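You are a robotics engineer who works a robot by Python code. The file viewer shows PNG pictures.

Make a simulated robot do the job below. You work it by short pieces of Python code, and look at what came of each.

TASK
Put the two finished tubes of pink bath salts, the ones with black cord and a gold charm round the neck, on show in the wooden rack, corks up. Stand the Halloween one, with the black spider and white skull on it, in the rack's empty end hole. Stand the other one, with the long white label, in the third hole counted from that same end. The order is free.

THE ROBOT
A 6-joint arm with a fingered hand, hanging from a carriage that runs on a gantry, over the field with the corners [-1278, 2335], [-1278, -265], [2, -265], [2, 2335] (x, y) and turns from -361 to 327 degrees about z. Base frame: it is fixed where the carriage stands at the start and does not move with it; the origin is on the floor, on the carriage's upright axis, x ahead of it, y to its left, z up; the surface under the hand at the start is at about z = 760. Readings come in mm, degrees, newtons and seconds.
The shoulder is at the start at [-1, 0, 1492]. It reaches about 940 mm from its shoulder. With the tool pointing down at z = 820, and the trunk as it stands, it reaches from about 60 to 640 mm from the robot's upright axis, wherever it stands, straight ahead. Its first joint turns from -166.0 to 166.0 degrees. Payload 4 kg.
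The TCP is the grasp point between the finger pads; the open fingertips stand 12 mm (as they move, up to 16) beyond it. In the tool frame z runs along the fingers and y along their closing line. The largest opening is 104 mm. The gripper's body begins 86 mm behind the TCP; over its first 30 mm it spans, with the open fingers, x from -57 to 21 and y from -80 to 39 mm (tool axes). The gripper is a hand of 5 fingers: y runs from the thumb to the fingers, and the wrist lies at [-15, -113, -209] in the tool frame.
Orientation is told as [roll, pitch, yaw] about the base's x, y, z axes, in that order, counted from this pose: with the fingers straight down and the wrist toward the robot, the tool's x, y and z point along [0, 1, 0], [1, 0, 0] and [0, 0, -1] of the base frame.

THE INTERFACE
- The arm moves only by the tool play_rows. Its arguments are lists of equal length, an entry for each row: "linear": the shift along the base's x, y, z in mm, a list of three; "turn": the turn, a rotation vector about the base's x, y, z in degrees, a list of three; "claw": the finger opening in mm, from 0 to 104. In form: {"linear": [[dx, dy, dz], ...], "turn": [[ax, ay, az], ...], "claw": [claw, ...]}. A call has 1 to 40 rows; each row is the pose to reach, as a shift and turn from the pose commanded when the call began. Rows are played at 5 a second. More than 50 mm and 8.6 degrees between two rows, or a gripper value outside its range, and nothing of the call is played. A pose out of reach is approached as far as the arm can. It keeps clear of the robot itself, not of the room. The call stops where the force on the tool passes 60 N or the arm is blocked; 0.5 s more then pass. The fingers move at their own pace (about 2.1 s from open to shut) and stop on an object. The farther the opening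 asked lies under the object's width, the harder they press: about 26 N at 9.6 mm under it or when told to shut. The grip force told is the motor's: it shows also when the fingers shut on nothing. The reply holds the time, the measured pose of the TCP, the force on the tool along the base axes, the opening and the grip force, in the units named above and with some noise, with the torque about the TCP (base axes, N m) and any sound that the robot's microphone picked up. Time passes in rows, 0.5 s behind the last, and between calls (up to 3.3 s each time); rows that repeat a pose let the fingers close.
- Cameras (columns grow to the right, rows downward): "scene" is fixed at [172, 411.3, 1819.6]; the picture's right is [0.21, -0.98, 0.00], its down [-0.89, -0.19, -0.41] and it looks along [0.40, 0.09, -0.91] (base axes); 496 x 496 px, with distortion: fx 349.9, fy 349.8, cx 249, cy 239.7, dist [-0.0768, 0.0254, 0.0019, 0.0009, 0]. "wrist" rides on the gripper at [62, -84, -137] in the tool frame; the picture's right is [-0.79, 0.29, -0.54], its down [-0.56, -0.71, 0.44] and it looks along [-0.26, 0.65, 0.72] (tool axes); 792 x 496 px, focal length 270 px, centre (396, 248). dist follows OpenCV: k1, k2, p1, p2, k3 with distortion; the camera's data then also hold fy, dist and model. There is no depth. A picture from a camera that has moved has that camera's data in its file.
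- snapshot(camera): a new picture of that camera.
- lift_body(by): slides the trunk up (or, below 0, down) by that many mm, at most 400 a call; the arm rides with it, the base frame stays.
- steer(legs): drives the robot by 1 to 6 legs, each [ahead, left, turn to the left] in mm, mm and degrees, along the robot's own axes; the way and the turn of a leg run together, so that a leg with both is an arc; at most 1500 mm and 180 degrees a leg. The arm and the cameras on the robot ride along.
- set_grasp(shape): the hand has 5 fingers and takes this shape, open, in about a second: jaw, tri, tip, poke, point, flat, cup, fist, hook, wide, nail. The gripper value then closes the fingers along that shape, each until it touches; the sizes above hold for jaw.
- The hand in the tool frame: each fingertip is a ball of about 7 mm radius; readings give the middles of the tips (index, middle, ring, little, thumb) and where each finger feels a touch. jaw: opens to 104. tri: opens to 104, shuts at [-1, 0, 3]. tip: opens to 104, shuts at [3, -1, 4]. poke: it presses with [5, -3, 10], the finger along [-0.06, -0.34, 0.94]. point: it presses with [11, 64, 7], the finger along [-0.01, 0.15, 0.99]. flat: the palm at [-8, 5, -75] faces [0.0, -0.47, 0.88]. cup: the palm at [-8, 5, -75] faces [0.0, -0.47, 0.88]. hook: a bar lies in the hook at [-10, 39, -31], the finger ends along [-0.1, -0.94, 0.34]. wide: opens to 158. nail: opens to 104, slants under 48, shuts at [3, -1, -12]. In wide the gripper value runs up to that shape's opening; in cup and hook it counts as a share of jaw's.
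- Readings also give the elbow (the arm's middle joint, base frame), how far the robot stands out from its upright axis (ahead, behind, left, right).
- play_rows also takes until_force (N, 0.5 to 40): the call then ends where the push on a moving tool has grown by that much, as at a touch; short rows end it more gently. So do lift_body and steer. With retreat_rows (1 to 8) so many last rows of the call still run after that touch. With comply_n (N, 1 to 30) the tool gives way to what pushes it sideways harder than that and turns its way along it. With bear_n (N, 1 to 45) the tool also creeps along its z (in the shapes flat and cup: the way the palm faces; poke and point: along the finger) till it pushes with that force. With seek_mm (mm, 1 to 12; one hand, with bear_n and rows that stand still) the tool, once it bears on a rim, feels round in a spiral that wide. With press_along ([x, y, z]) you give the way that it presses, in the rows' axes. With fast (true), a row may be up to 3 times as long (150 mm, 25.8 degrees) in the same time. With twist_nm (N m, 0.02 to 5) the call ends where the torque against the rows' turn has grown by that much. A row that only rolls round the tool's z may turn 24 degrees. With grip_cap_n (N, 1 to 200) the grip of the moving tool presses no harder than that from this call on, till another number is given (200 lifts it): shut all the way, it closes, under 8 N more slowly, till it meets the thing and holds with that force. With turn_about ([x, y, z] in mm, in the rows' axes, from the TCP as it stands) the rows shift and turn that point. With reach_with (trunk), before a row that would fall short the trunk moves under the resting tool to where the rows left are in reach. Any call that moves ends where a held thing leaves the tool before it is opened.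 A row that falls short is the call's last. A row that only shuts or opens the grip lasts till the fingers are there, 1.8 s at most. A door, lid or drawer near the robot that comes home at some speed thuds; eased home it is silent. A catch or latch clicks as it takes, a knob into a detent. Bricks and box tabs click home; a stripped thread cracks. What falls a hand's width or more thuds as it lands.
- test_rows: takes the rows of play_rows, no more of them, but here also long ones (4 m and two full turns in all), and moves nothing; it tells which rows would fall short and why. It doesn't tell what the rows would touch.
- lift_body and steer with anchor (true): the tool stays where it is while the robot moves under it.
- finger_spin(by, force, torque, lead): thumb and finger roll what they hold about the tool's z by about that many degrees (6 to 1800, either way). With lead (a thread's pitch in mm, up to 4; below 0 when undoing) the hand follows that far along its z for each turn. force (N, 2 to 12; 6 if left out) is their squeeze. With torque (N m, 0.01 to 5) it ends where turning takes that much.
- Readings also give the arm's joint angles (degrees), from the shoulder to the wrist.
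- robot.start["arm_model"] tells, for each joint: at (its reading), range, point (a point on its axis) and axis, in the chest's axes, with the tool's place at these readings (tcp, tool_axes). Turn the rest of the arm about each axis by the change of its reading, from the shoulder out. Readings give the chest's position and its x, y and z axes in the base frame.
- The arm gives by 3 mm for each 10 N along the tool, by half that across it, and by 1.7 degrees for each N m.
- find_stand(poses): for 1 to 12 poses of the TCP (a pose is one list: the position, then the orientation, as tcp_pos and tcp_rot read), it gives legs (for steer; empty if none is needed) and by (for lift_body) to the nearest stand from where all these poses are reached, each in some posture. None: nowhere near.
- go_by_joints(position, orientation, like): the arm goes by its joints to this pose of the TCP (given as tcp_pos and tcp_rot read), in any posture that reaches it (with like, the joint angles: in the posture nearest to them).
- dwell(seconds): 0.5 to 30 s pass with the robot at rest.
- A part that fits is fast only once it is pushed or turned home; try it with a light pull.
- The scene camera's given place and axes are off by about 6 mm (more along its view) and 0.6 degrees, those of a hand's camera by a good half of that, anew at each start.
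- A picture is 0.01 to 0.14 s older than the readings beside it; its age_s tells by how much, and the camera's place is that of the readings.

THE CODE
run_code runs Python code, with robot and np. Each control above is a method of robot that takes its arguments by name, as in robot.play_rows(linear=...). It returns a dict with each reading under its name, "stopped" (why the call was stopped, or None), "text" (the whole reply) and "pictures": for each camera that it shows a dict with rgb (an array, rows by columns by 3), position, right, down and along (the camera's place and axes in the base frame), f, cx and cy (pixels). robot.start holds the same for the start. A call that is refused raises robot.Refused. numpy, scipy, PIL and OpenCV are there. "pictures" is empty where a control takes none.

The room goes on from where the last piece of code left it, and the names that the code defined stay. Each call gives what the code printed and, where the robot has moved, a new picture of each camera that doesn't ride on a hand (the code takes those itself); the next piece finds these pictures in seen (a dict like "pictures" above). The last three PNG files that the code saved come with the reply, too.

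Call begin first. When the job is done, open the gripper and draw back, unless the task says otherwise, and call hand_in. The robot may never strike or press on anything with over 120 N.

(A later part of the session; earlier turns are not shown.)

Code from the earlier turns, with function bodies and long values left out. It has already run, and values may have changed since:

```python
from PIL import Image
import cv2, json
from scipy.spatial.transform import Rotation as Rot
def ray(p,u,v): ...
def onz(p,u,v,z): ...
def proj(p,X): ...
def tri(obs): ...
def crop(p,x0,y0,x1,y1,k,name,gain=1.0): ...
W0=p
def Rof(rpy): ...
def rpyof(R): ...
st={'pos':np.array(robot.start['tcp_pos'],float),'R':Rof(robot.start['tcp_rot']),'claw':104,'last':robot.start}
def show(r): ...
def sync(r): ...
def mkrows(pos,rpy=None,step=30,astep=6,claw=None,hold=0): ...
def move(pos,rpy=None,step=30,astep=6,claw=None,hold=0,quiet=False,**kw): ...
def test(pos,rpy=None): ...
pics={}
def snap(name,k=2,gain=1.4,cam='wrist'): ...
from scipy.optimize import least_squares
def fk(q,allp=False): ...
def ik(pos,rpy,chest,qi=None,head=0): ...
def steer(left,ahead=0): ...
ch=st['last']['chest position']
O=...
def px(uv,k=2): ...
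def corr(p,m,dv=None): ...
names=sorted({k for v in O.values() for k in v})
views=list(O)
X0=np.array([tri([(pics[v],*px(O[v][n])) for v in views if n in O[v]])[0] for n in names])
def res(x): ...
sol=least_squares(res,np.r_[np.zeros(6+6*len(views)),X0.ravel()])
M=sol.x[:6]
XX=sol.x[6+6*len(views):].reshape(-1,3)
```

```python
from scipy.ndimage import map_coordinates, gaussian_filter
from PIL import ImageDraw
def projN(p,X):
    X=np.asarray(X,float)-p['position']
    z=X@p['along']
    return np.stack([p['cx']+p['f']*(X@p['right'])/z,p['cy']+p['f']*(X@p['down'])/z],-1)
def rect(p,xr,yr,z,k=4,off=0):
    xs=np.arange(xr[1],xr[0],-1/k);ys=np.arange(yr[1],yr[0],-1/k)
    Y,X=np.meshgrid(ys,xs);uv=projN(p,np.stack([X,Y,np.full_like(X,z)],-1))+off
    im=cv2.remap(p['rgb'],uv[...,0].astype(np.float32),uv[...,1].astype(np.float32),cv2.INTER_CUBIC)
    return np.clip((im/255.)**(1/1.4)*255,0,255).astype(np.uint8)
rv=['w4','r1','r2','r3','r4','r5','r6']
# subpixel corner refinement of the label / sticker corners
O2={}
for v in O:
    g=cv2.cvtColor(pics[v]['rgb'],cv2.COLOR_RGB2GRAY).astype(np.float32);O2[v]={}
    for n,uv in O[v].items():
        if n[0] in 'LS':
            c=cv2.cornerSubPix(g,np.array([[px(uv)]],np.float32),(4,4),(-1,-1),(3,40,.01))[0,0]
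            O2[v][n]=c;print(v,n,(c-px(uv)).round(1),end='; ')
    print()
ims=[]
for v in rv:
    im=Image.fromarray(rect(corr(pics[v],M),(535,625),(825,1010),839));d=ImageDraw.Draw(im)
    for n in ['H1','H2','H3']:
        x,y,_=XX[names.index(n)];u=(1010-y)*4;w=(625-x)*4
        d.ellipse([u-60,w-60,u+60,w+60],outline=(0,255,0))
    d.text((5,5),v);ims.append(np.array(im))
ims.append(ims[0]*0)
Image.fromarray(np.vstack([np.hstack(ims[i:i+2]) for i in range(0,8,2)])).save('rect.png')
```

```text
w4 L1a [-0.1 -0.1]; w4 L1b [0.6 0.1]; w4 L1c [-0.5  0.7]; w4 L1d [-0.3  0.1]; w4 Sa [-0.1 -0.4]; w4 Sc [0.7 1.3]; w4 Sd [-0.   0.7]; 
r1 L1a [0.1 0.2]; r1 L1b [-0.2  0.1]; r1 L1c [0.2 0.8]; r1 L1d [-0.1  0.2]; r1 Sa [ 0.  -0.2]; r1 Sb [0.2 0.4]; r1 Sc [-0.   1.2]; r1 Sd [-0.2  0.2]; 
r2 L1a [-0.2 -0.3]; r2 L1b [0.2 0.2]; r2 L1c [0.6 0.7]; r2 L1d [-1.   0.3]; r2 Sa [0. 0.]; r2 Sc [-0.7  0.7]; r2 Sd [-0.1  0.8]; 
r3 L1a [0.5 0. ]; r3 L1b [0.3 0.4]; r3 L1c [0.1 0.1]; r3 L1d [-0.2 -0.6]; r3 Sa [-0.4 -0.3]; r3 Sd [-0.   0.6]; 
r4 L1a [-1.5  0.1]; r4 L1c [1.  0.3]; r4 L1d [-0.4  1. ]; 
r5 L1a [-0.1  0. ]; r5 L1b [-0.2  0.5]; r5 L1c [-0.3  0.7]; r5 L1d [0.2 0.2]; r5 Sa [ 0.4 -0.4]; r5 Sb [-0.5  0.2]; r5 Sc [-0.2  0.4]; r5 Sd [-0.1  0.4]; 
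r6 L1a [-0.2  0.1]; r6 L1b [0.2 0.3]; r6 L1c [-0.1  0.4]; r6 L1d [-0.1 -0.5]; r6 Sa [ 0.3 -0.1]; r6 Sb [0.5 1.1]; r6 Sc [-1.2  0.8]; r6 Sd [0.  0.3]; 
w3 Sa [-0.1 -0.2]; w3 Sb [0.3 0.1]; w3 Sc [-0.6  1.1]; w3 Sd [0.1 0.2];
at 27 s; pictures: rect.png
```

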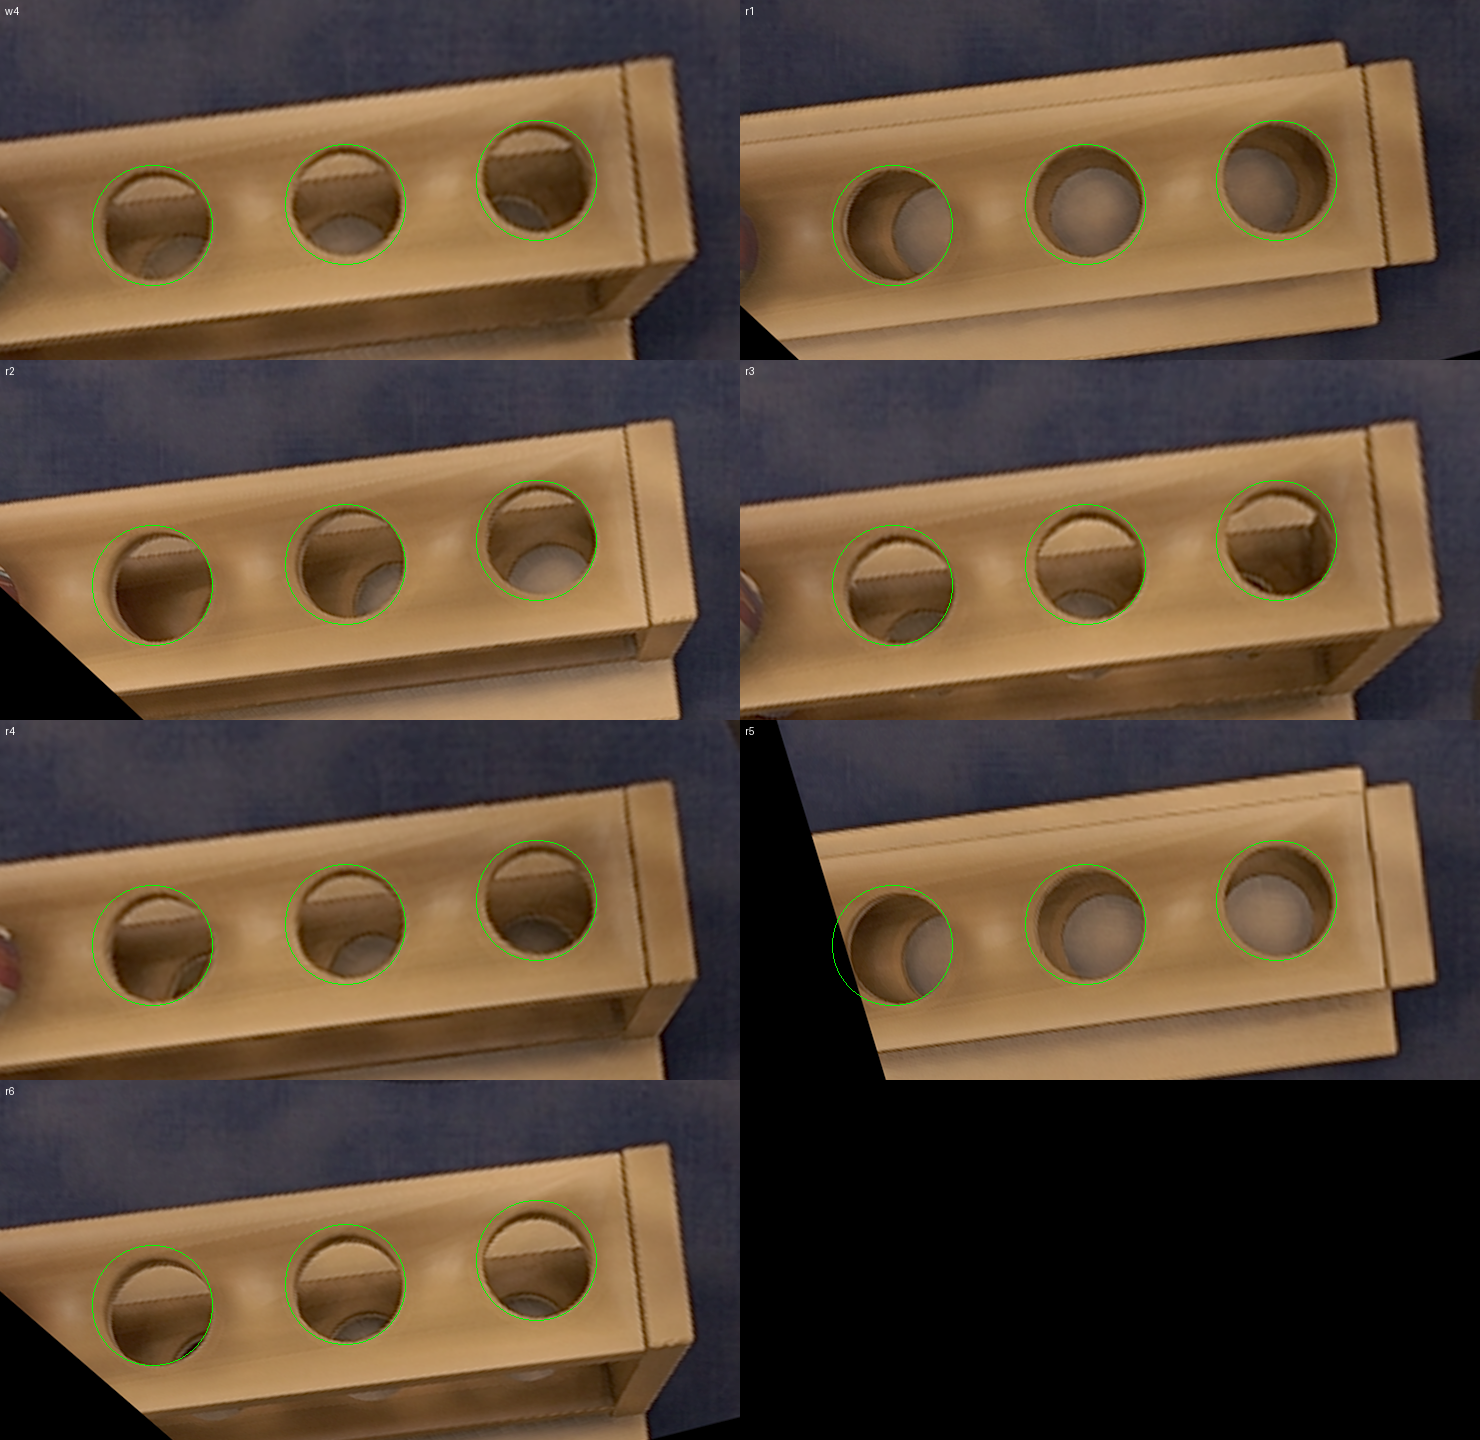

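```python
H1=np.array([579.5,875.5]);H3=np.array([568.0,970.5])
r=move([560,857,1020],[0,0,0])
steer(-640)
r=robot.set_grasp(shape='tri');print(r['fingertips'],r['finger_gap'])
for c in [60,45,35,25,15]:
    r=move(st['pos'],claw=c,hold=6,quiet=True);print(c,r['finger_gap'],r['fingertips'])
    if c==25: snap('tri25')
r=move(st['pos'],claw=60,hold=6)
```

```text
stopped None | pos [560.4, 856.7, 1021.3] rot [-0.1, 0.0, -0.1] F [-0.4, -0.9, -0.7] T [0.01, 0.01, -0.02] gap 103.5 ff 0.2 J [3.3, 15.3, 0.0, 97.5, -7.2, -75.7, 4.4]
stopped None | pos [559.4, 221.0, 1021.3] rot [0.0, 0.0, -0.5] F [0.0, 0.6, -0.5] T [0.01, -0.01, 0.0] gap 103.5 ff 0.0 J [3.3, 15.3, 0.0, 97.5, -7.3, -75.7, 4.5]
[-1.3, 224.1, -0.2] [-1.1, 225.0, 1491.6]
[[11.3, 57.3, 2.8], [-10.3, 59.0, 4.1], [-26.5, -6.7, -51.0], [-41.7, -11.5, -56.7], [0.1, -58.9, 1.8]] 104.0
60 59.6 [[9.0, 36.7, 4.2], [-10.7, 36.9, 4.0], [-26.1, -7.0, -55.1], [-42.1, -9.4, -61.9], [0.0, -37.2, 3.0]]
45 46.1 [[7.7, 31.1, 4.0], [-9.7, 30.0, 3.2], [-26.1, -7.0, -55.1], [-42.1, -9.4, -61.9], [-0.2, -30.0, 3.4]]
35 34.8 [[7.8, 23.8, 3.1], [-10.7, 24.2, 4.2], [-26.1, -7.0, -55.1], [-42.1, -9.4, -61.9], [-0.3, -26.1, 3.2]]
25 26.2 [[7.2, 20.8, 4.4], [-9.5, 20.3, 3.5], [-26.1, -7.0, -55.1], [-42.1, -9.4, -61.9], [0.1, -19.6, 3.3]]
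15 13.6 [[7.0, 14.3, 3.9], [-9.6, 14.6, 3.6], [-26.1, -7.0, -55.1], [-42.1, -9.4, -61.9], [0.1, -14.1, 3.2]]
stopped None | pos [559.4, 220.5, 1021.3] rot [0.0, 0.0, -0.5] F [0.0, 0.0, -0.9] T [-0.02, 0.02, -0.02] gap 58.9 ff 0.1 J [3.3, 15.3, 0.0, 97.5, -7.2, -75.7, 4.4]
at 46 s; pictures: scene, tri25.png
```

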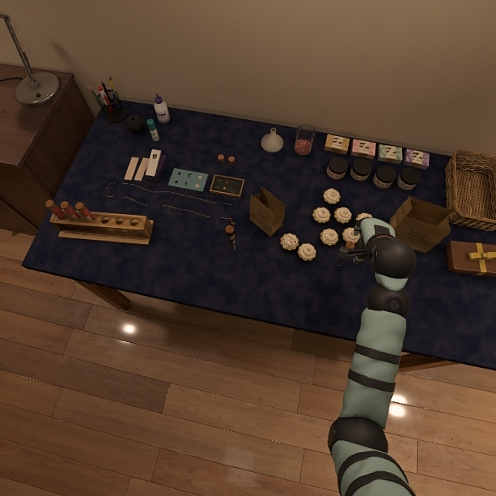

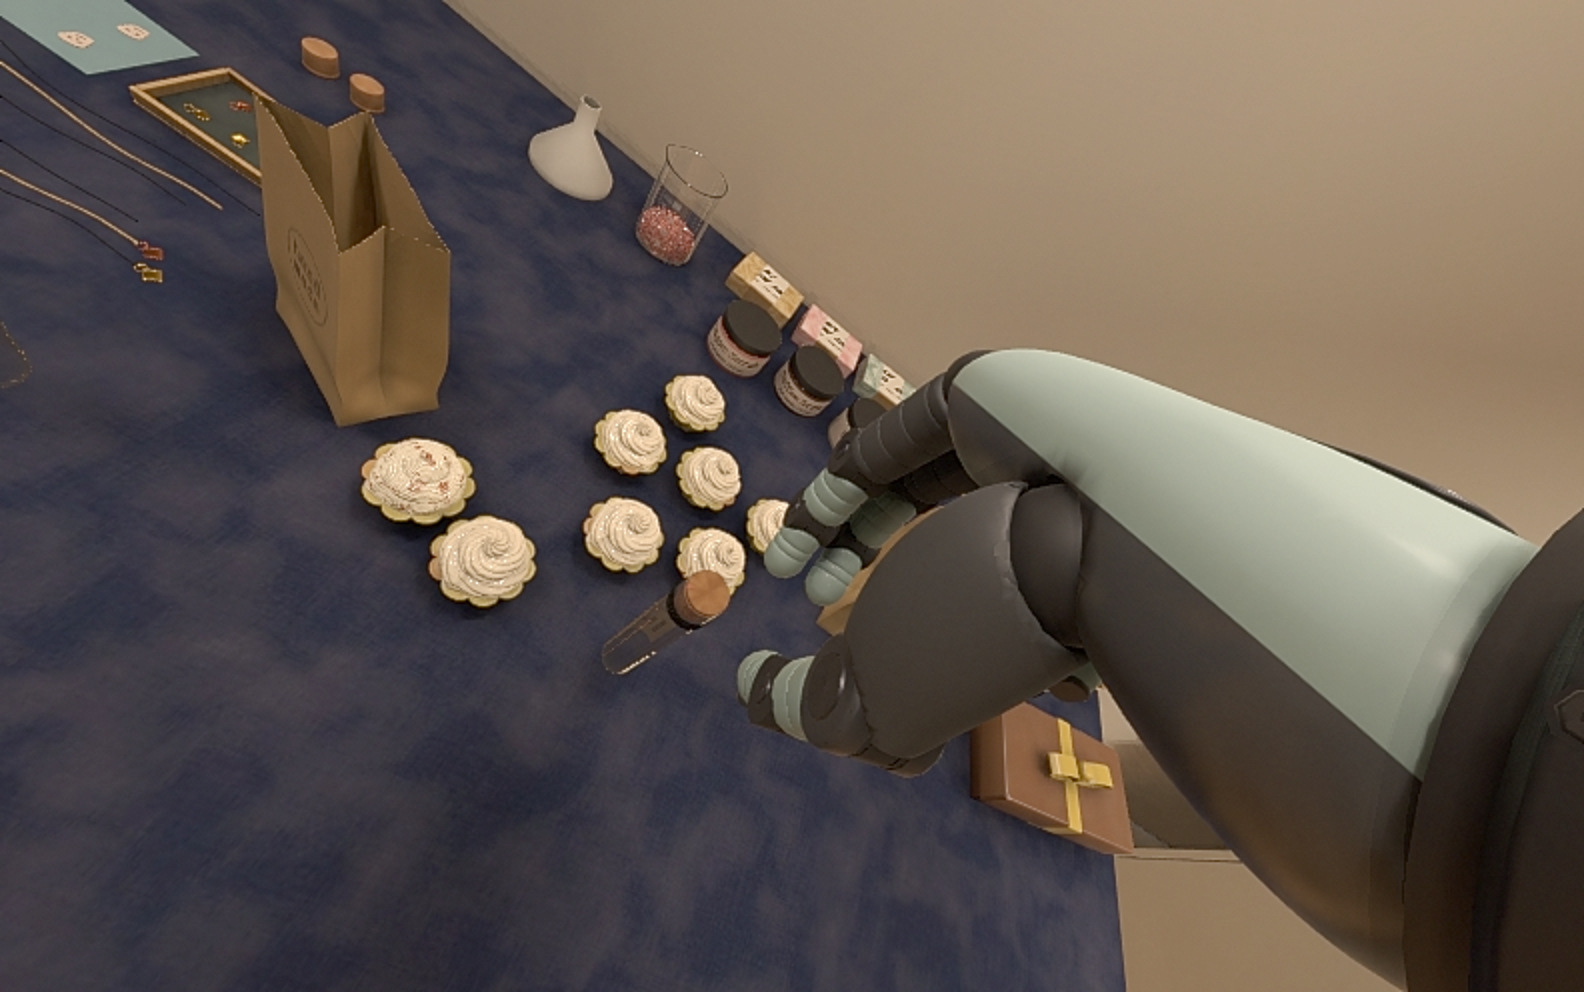

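```python
r=move([560,190,950],[0,0,0],hold=3);snap('a1')
r=move([620,130,950],[0,0,0],hold=3);snap('a2')
r=move([660,190,950],[0,0,0],hold=3);snap('a3')
```

```text
stopped None | pos [560.8, 190.2, 948.6] rot [0.0, 0.1, 0.0] F [0.2, 0.8, -0.2] T [0.0, 0.0, 0.0] gap 58.9 ff 0.2 J [7.9, 14.0, 0.0, 86.6, -10.8, -63.5, 3.1]
stopped None | pos [620.4, 129.0, 950.1] rot [0.0, 0.0, 0.0] F [0.1, 0.2, -0.3] T [-0.03, 0.01, 0.01] gap 58.9 ff 0.1 J [14.6, 25.8, 0.0, 69.2, -16.6, -57.8, 2.1]
stopped None | pos [661.5, 189.1, 949.0] rot [0.0, 0.1, 0.0] F [-0.3, 0.2, -1.0] T [0.01, 0.0, 0.02] gap 58.9 ff 0.1 J [5.8, 31.2, 0.0, 60.0, -6.1, -54.3, 0.0]
at 50 s; pictures: scene, a1.png, a2.png, a3.png
```

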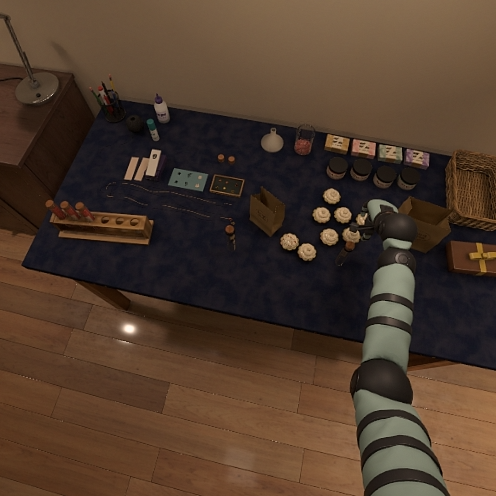

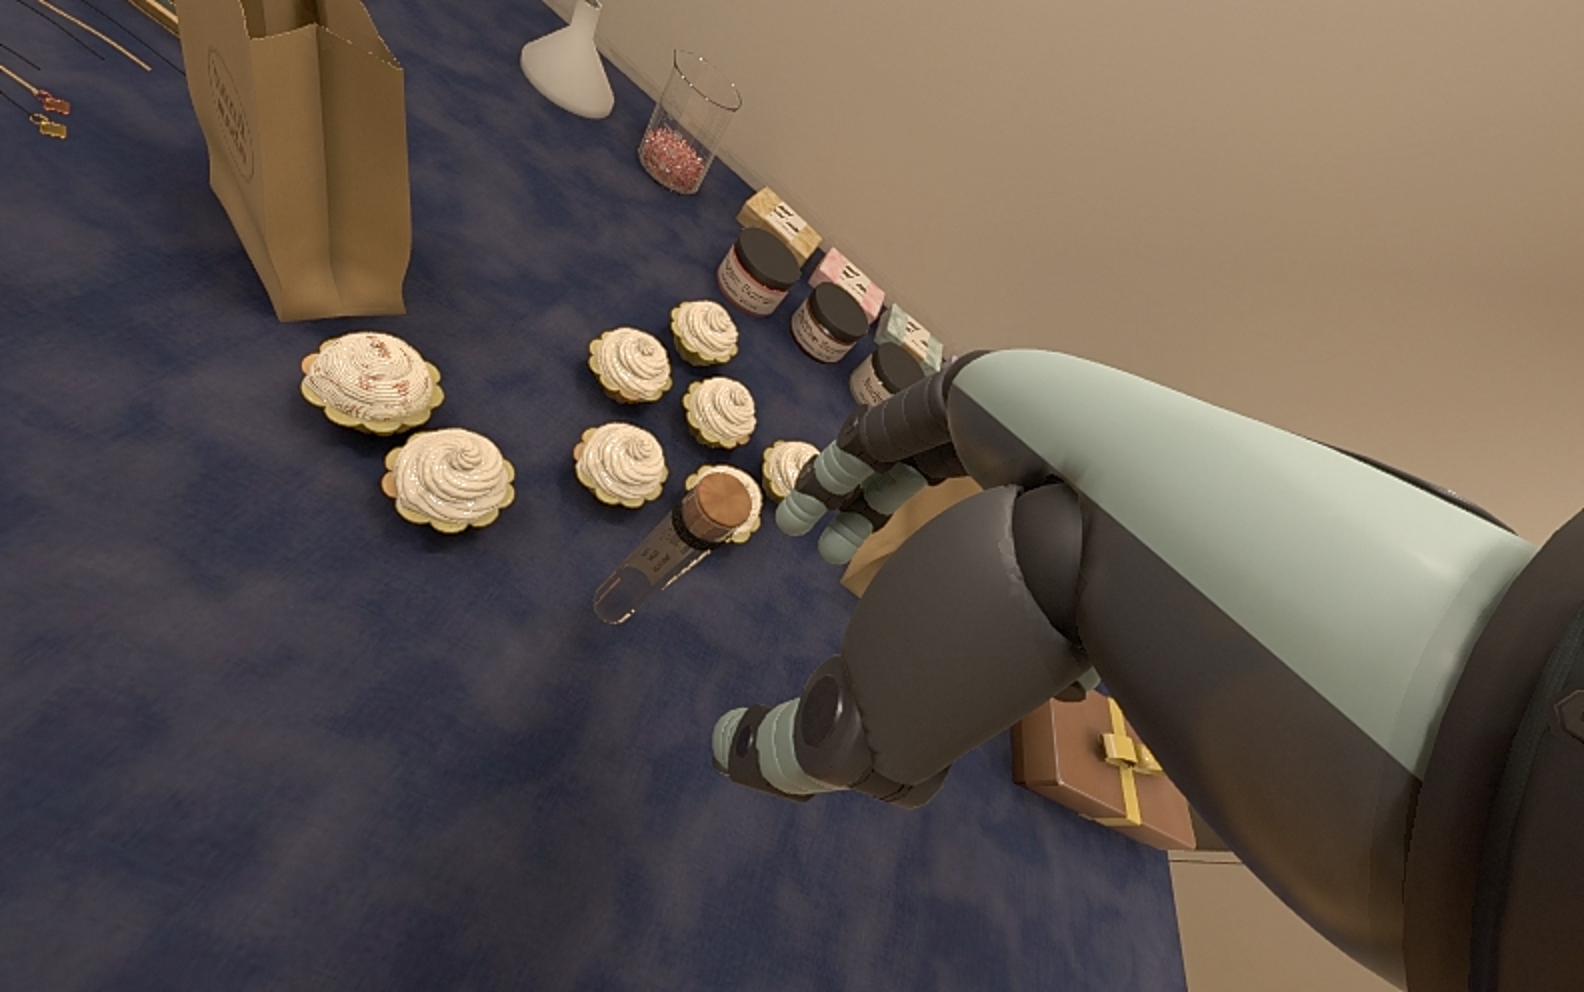

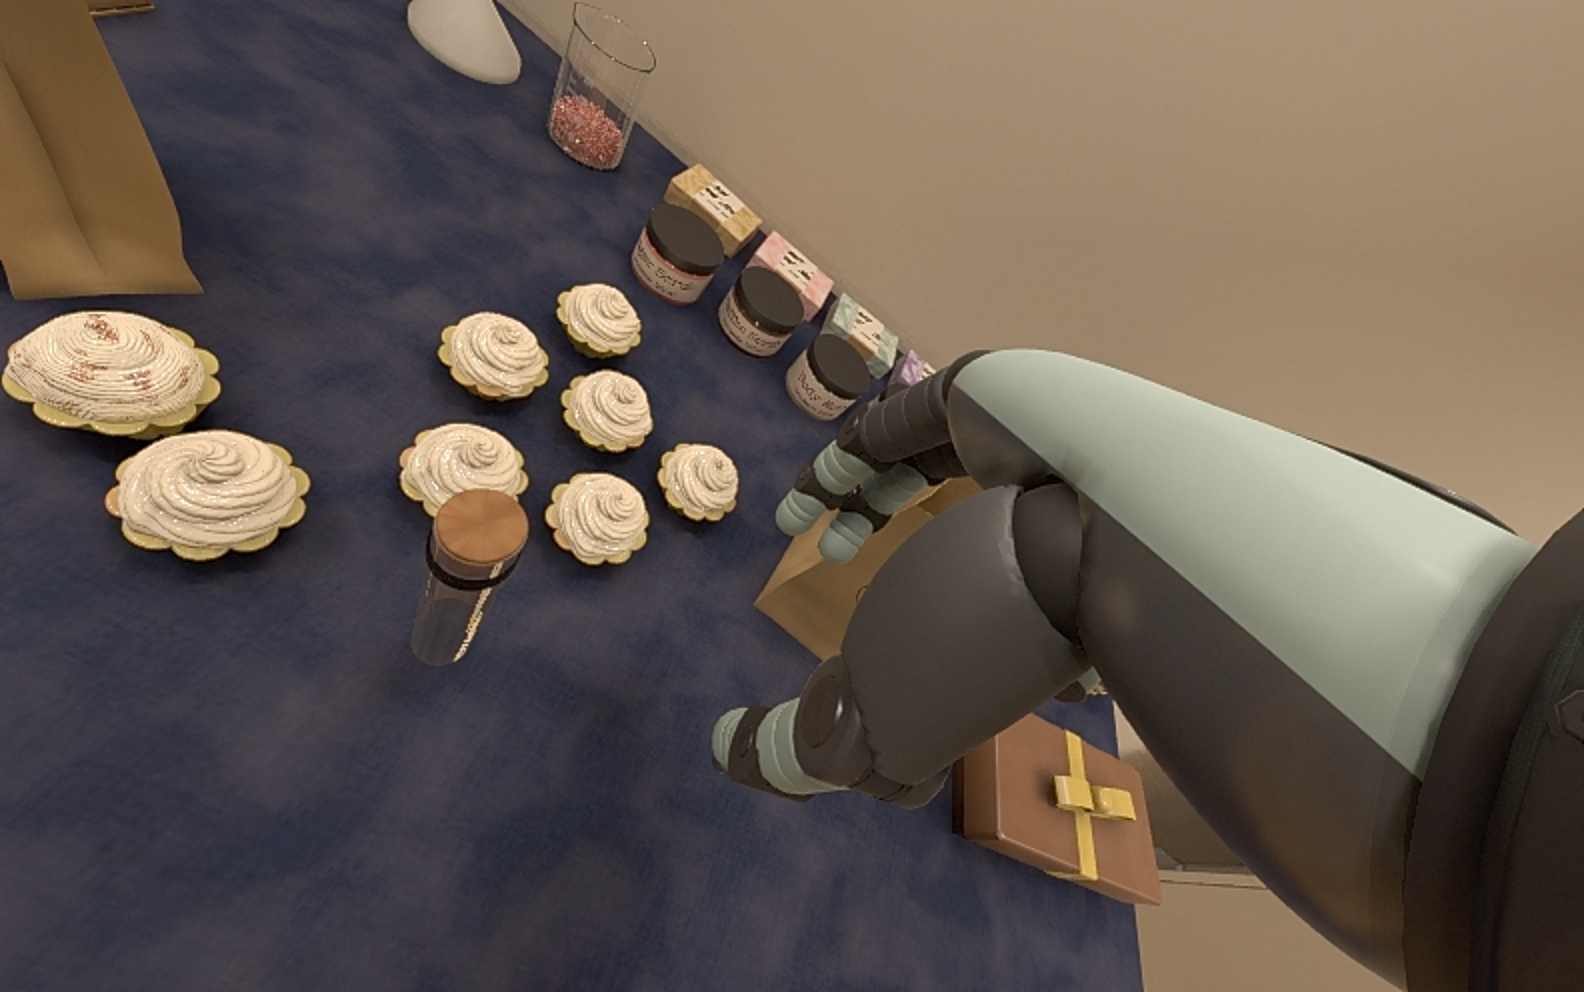

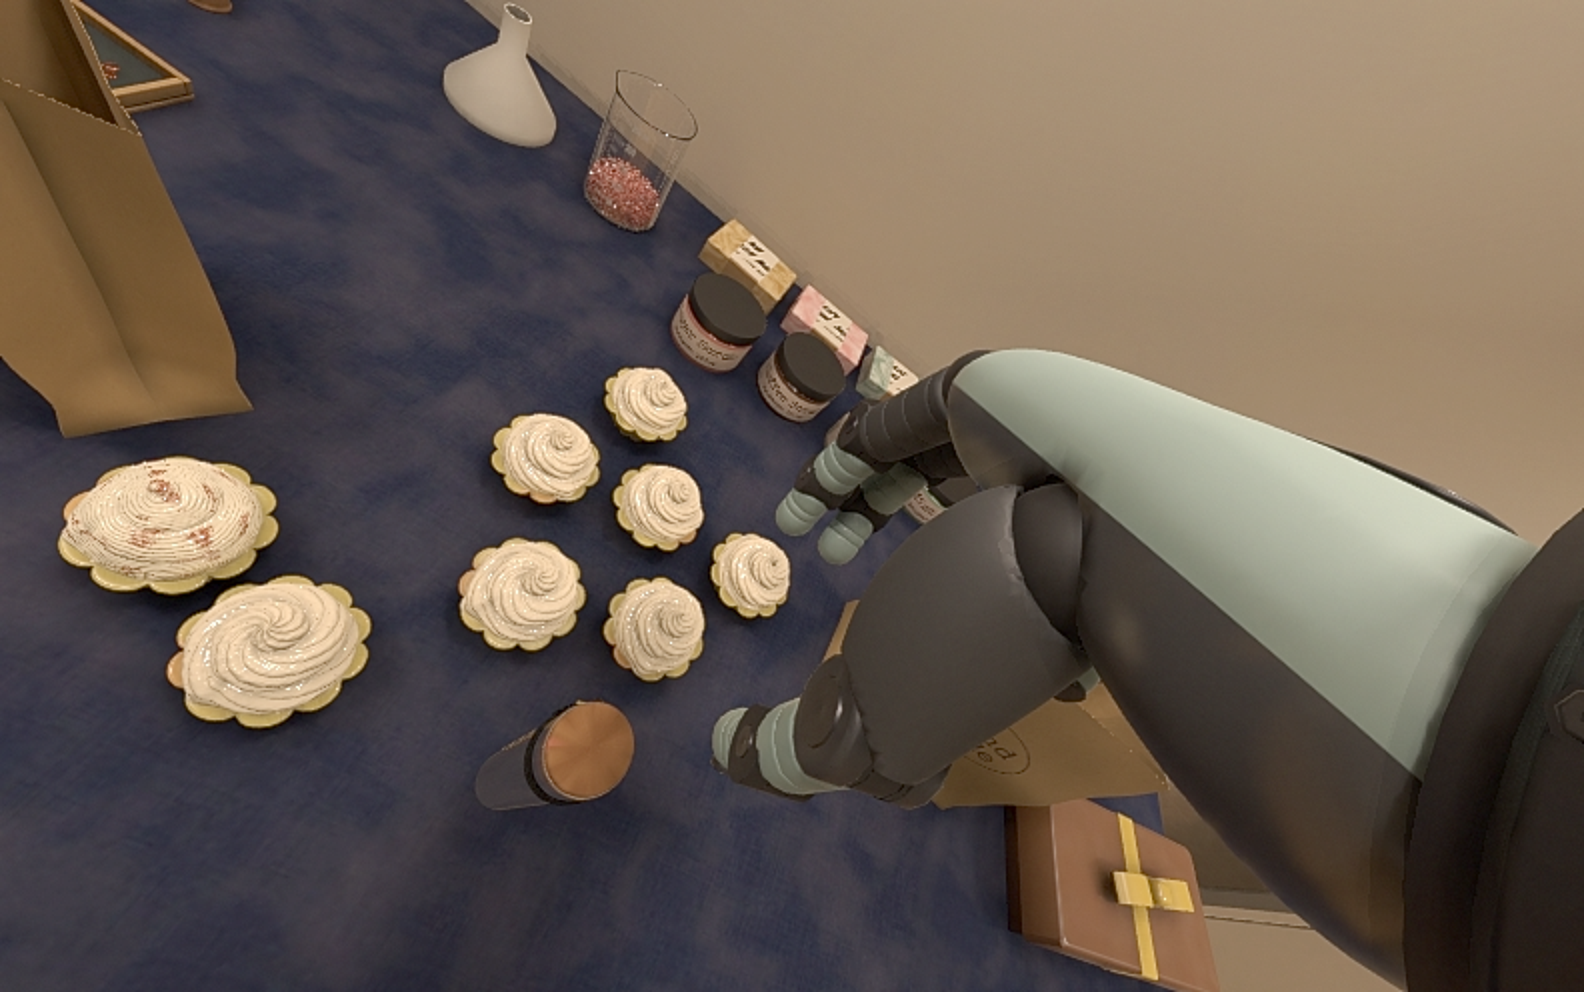

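```python
def cp(n): return corr(pics[n],M)
obs=[(cp('a1'),*px((723,500))),(cp('a2'),*px((482,526))),(cp('a3'),*px((590,749))),(cp('tri25'),*px((707,594))),(cp('w1'),*px((679,455))),(cp('w0'),*px((790,407)))]
TA,e=tri(obs);print(TA,e)
def circ(c,r,axis=(0,0,1),n=40):
    a=np.array(axis,float);a/=np.linalg.norm(a);u=np.cross(a,[1,0,0]);u/=np.linalg.norm(u);v=np.cross(a,u)
    t=np.linspace(0,2*np.pi,n);return np.array(c)+r*(np.outer(np.cos(t),u)+np.outer(np.sin(t),v))
def overlay(name,curves,k=6,pad=12,gain=1.6,size=None):
    p=cp(name);uvs=[projN(p,c) for c in curves];al=np.vstack(uvs)
    x0,y0=np.floor(al.min(0)-pad).astype(int);x1,y1=np.ceil(al.max(0)+pad).astype(int)
    if size: k=size/max(x1-x0,y1-y0)
    im=Image.fromarray(np.clip((p['rgb']/255.)**(1/gain)*255,0,255).astype(np.uint8)).crop((x0,y0,x1,y1)).resize((int((x1-x0)*k),int((y1-y0)*k)),Image.BICUBIC)
    d=ImageDraw.Draw(im)
    for uv in uvs:
        for q in (uv+.5-[x0,y0])*k: d.ellipse([q[0]-1,q[1]-1,q[0]+1,q[1]+1],fill=(0,255,0))
    d.text((4,4),name);return im
def sheet(ims,name,cols=3):
    w=max(i.width for i in ims);h=max(i.height for i in ims);rows=(len(ims)+cols-1)//cols
    S=Image.new('RGB',(w*min(cols,len(ims)),h*rows))
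    for j,i in enumerate(ims): S.paste(i,((j%cols)*w,(j//cols)*h))
    S.save(name)
cur=[circ(TA,12),circ([TA[0],TA[1],TA[2]-25],12.5),circ([TA[0],TA[1],768],12.5)]
sheet([overlay(n,cur,size=560) for n in ['a1','a2','a3','tri25','w0','w3']],'ov.png')
```

```text
[613.71 216.54 907.29] [0.9, 1.1, 1.0, 1.1, 0.5, 1.5]
at 50 s; pictures: ov.png
```

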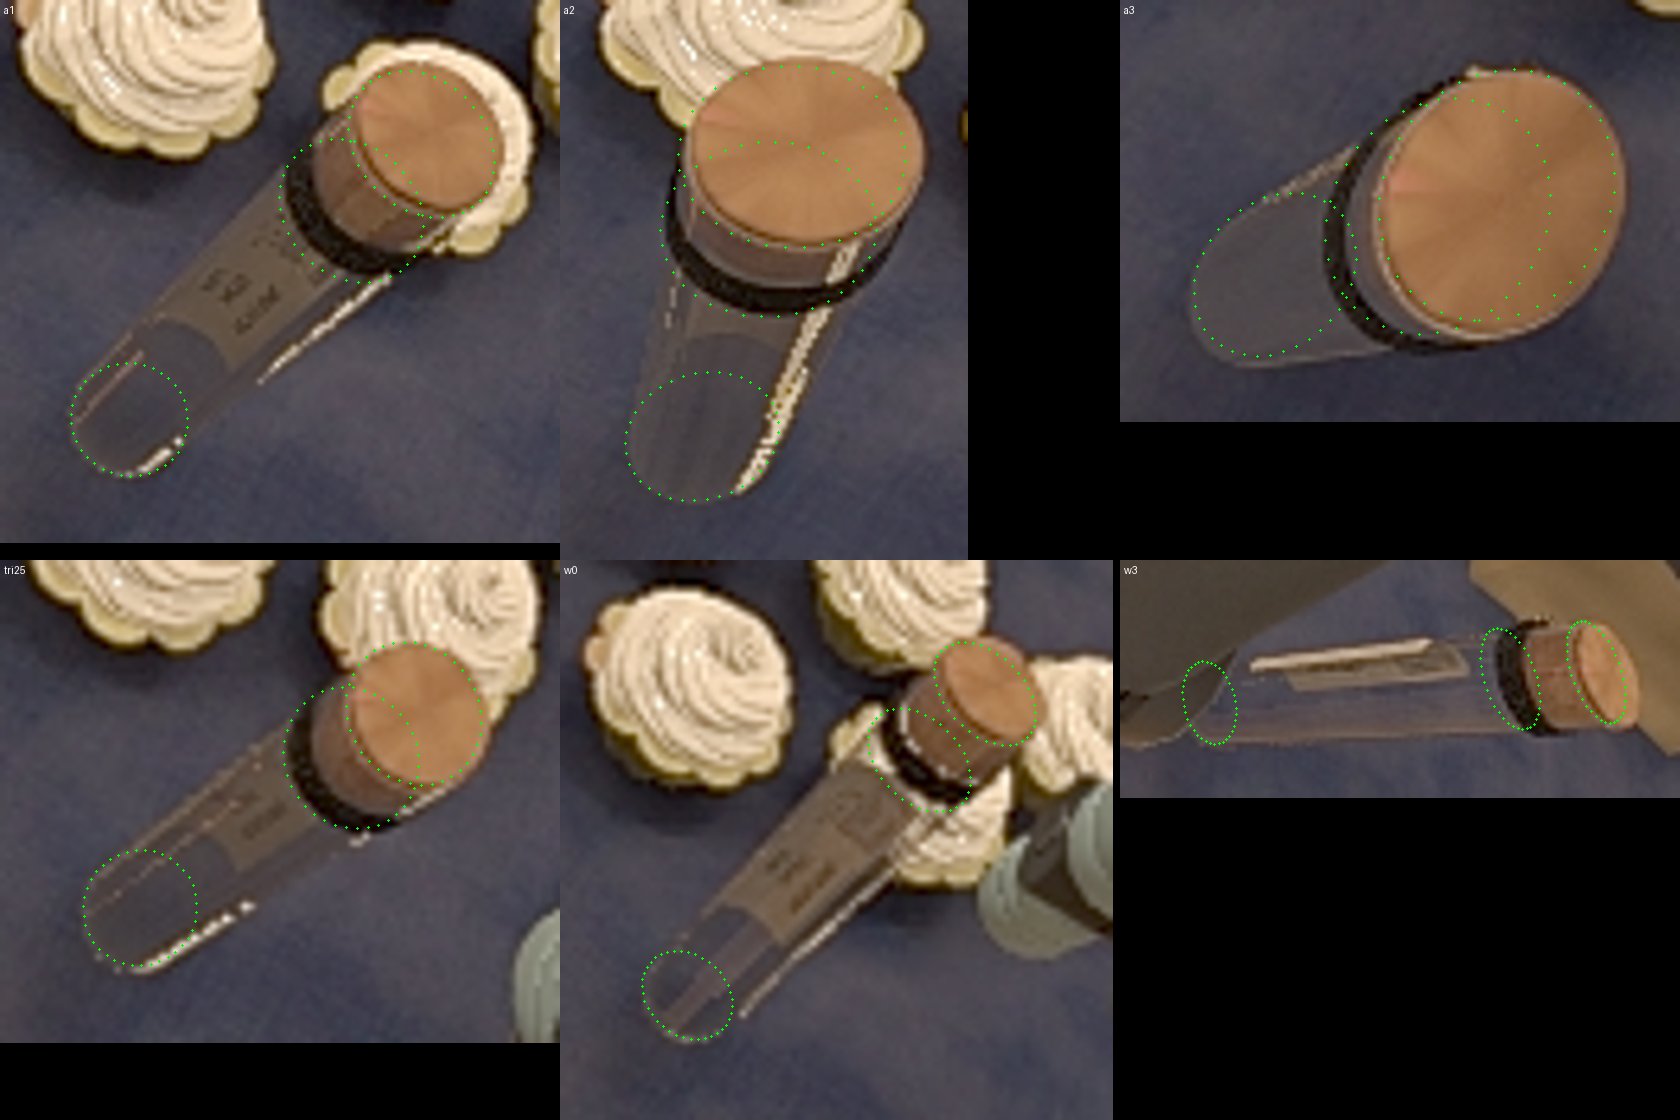

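```python
r=move([612.5,217,950],[0,0,0],hold=1)
r=move([612.5,217,925],[0,0,0],step=15,hold=3);snap('a4')
def tipcurves(r,name):
    R=Rof(r['tcp_rot']);P=np.array(r['tcp_pos']);p=cp(name);out=[]
    for i in (0,1,4):
        c=P+R@np.array(r['fingertips'][i]);out.append(circ(c,7,c-p['position'],24))
    return out
TA=np.array([613.5,215.8,909])
cur=[circ(TA,12.2),circ([TA[0],TA[1],768],12.5)]
overlay('a4',cur+tipcurves(r,'a4'),size=1100,pad=20).save('ov.png')
```

```text
stopped None | pos [612.1, 217.2, 949.0] rot [-0.1, 0.0, 0.0] F [0.4, -0.2, -0.4] T [0.0, -0.02, 0.01] gap 58.9 ff 0.0 J [2.9, 22.0, 0.0, 74.8, -3.6, -59.8, 0.5]
stopped None | pos [613.6, 217.0, 923.6] rot [0.0, 0.0, 0.0] F [0.0, 0.9, 0.6] T [-0.03, 0.0, 0.0] gap 58.9 ff 0.1 J [2.8, 22.2, 0.0, 70.1, -3.1, -55.3, 0.0]
at 52 s; pictures: scene, a4.png, ov.png
```

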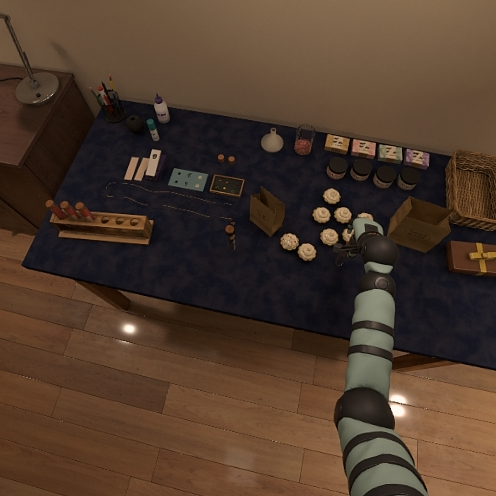

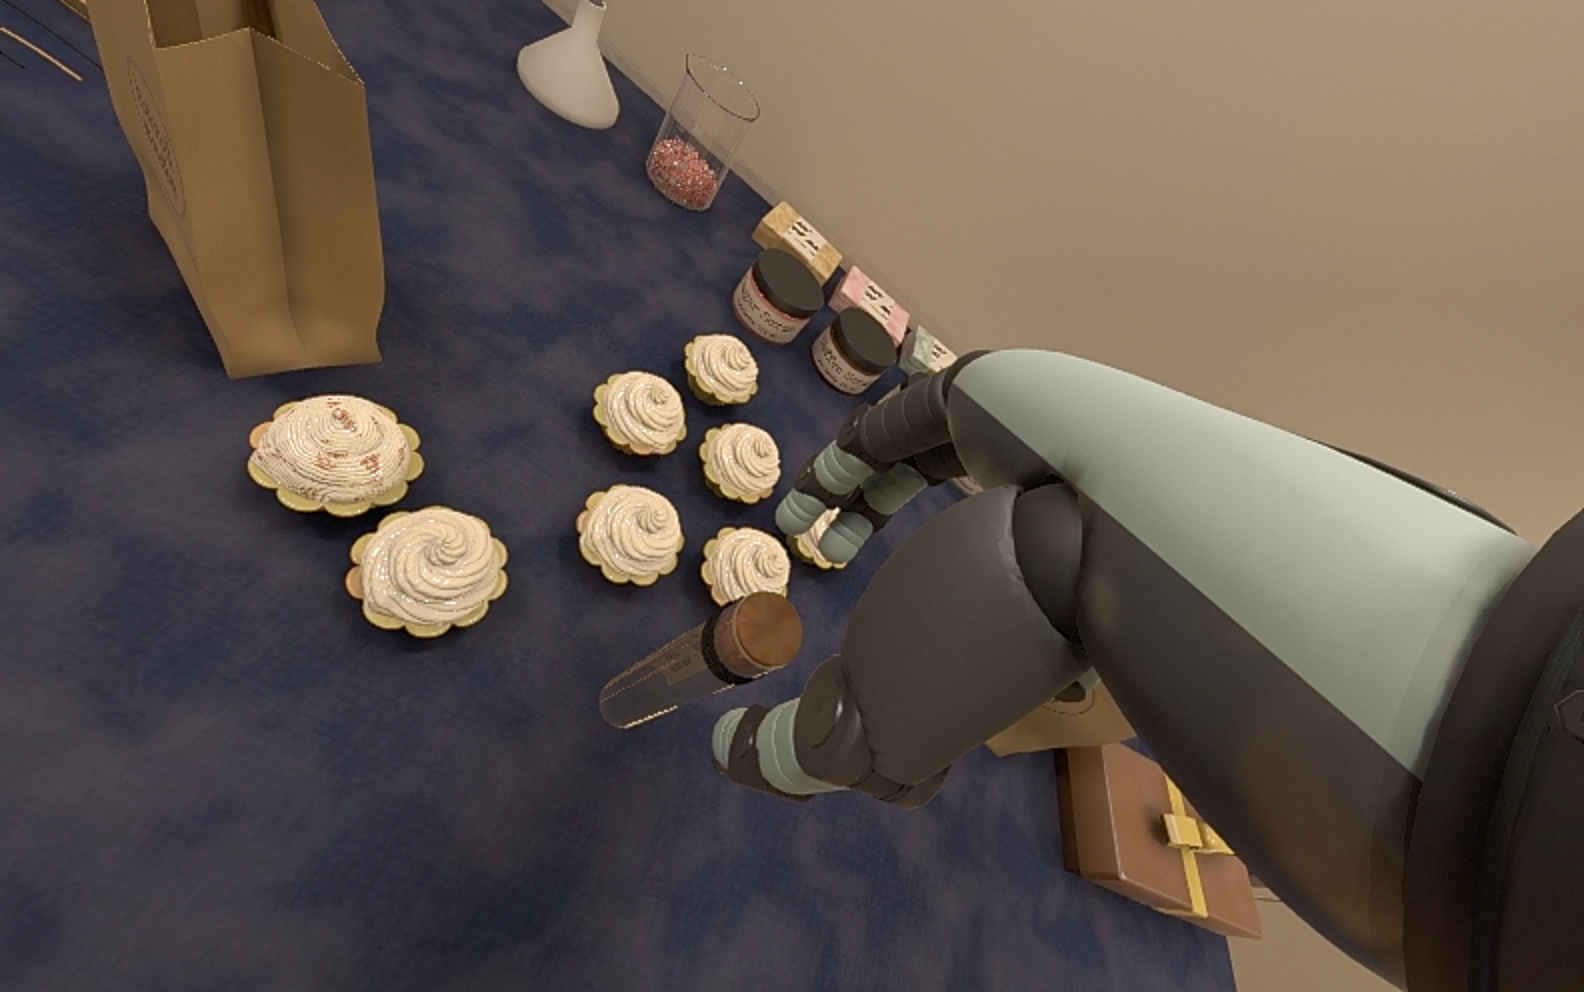

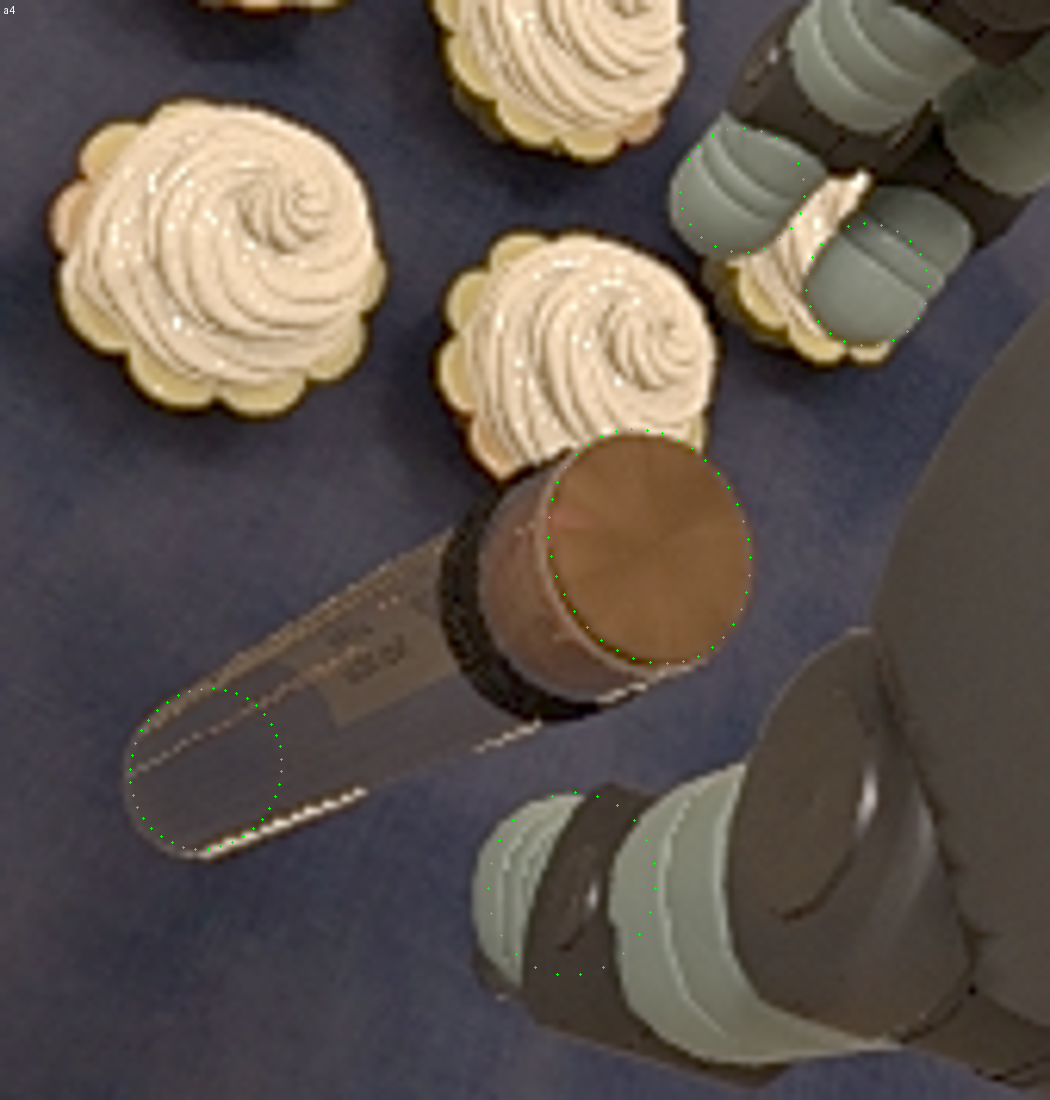

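```python
r=move([612.3,216.8,876],[0,0,0],step=8,hold=2,until_force=3)
r=move(st['pos'],claw=38,hold=4)
print(r['fingertips'])
snap('a5')
overlay('a5',cur+tipcurves(r,'a5'),size=1000,pad=20).save('ov.png')
```

```text
stopped None | pos [612.9, 217.4, 875.1] rot [0.0, 0.0, 0.0] F [-0.2, 0.1, 0.4] T [0.0, 0.01, 0.01] gap 58.9 ff 0.0 J [2.7, 23.6, 0.0, 59.2, -2.4, -45.8, -0.7]
stopped None | pos [612.7, 217.3, 875.0] rot [0.0, 0.0, 0.0] F [0.2, -0.7, -0.8] T [0.0, 0.03, 0.04] gap 37.7 ff 0.2 J [2.7, 23.6, 0.0, 59.2, -2.4, -45.9, -0.7]
[[7.7, 26.3, 3.6], [-10.6, 25.7, 3.2], [-26.1, -7.0, -55.1], [-42.1, -9.4, -61.9], [-0.2, -27.0, 3.4]]
at 57 s; pictures: scene, a5.png, ov.png
```

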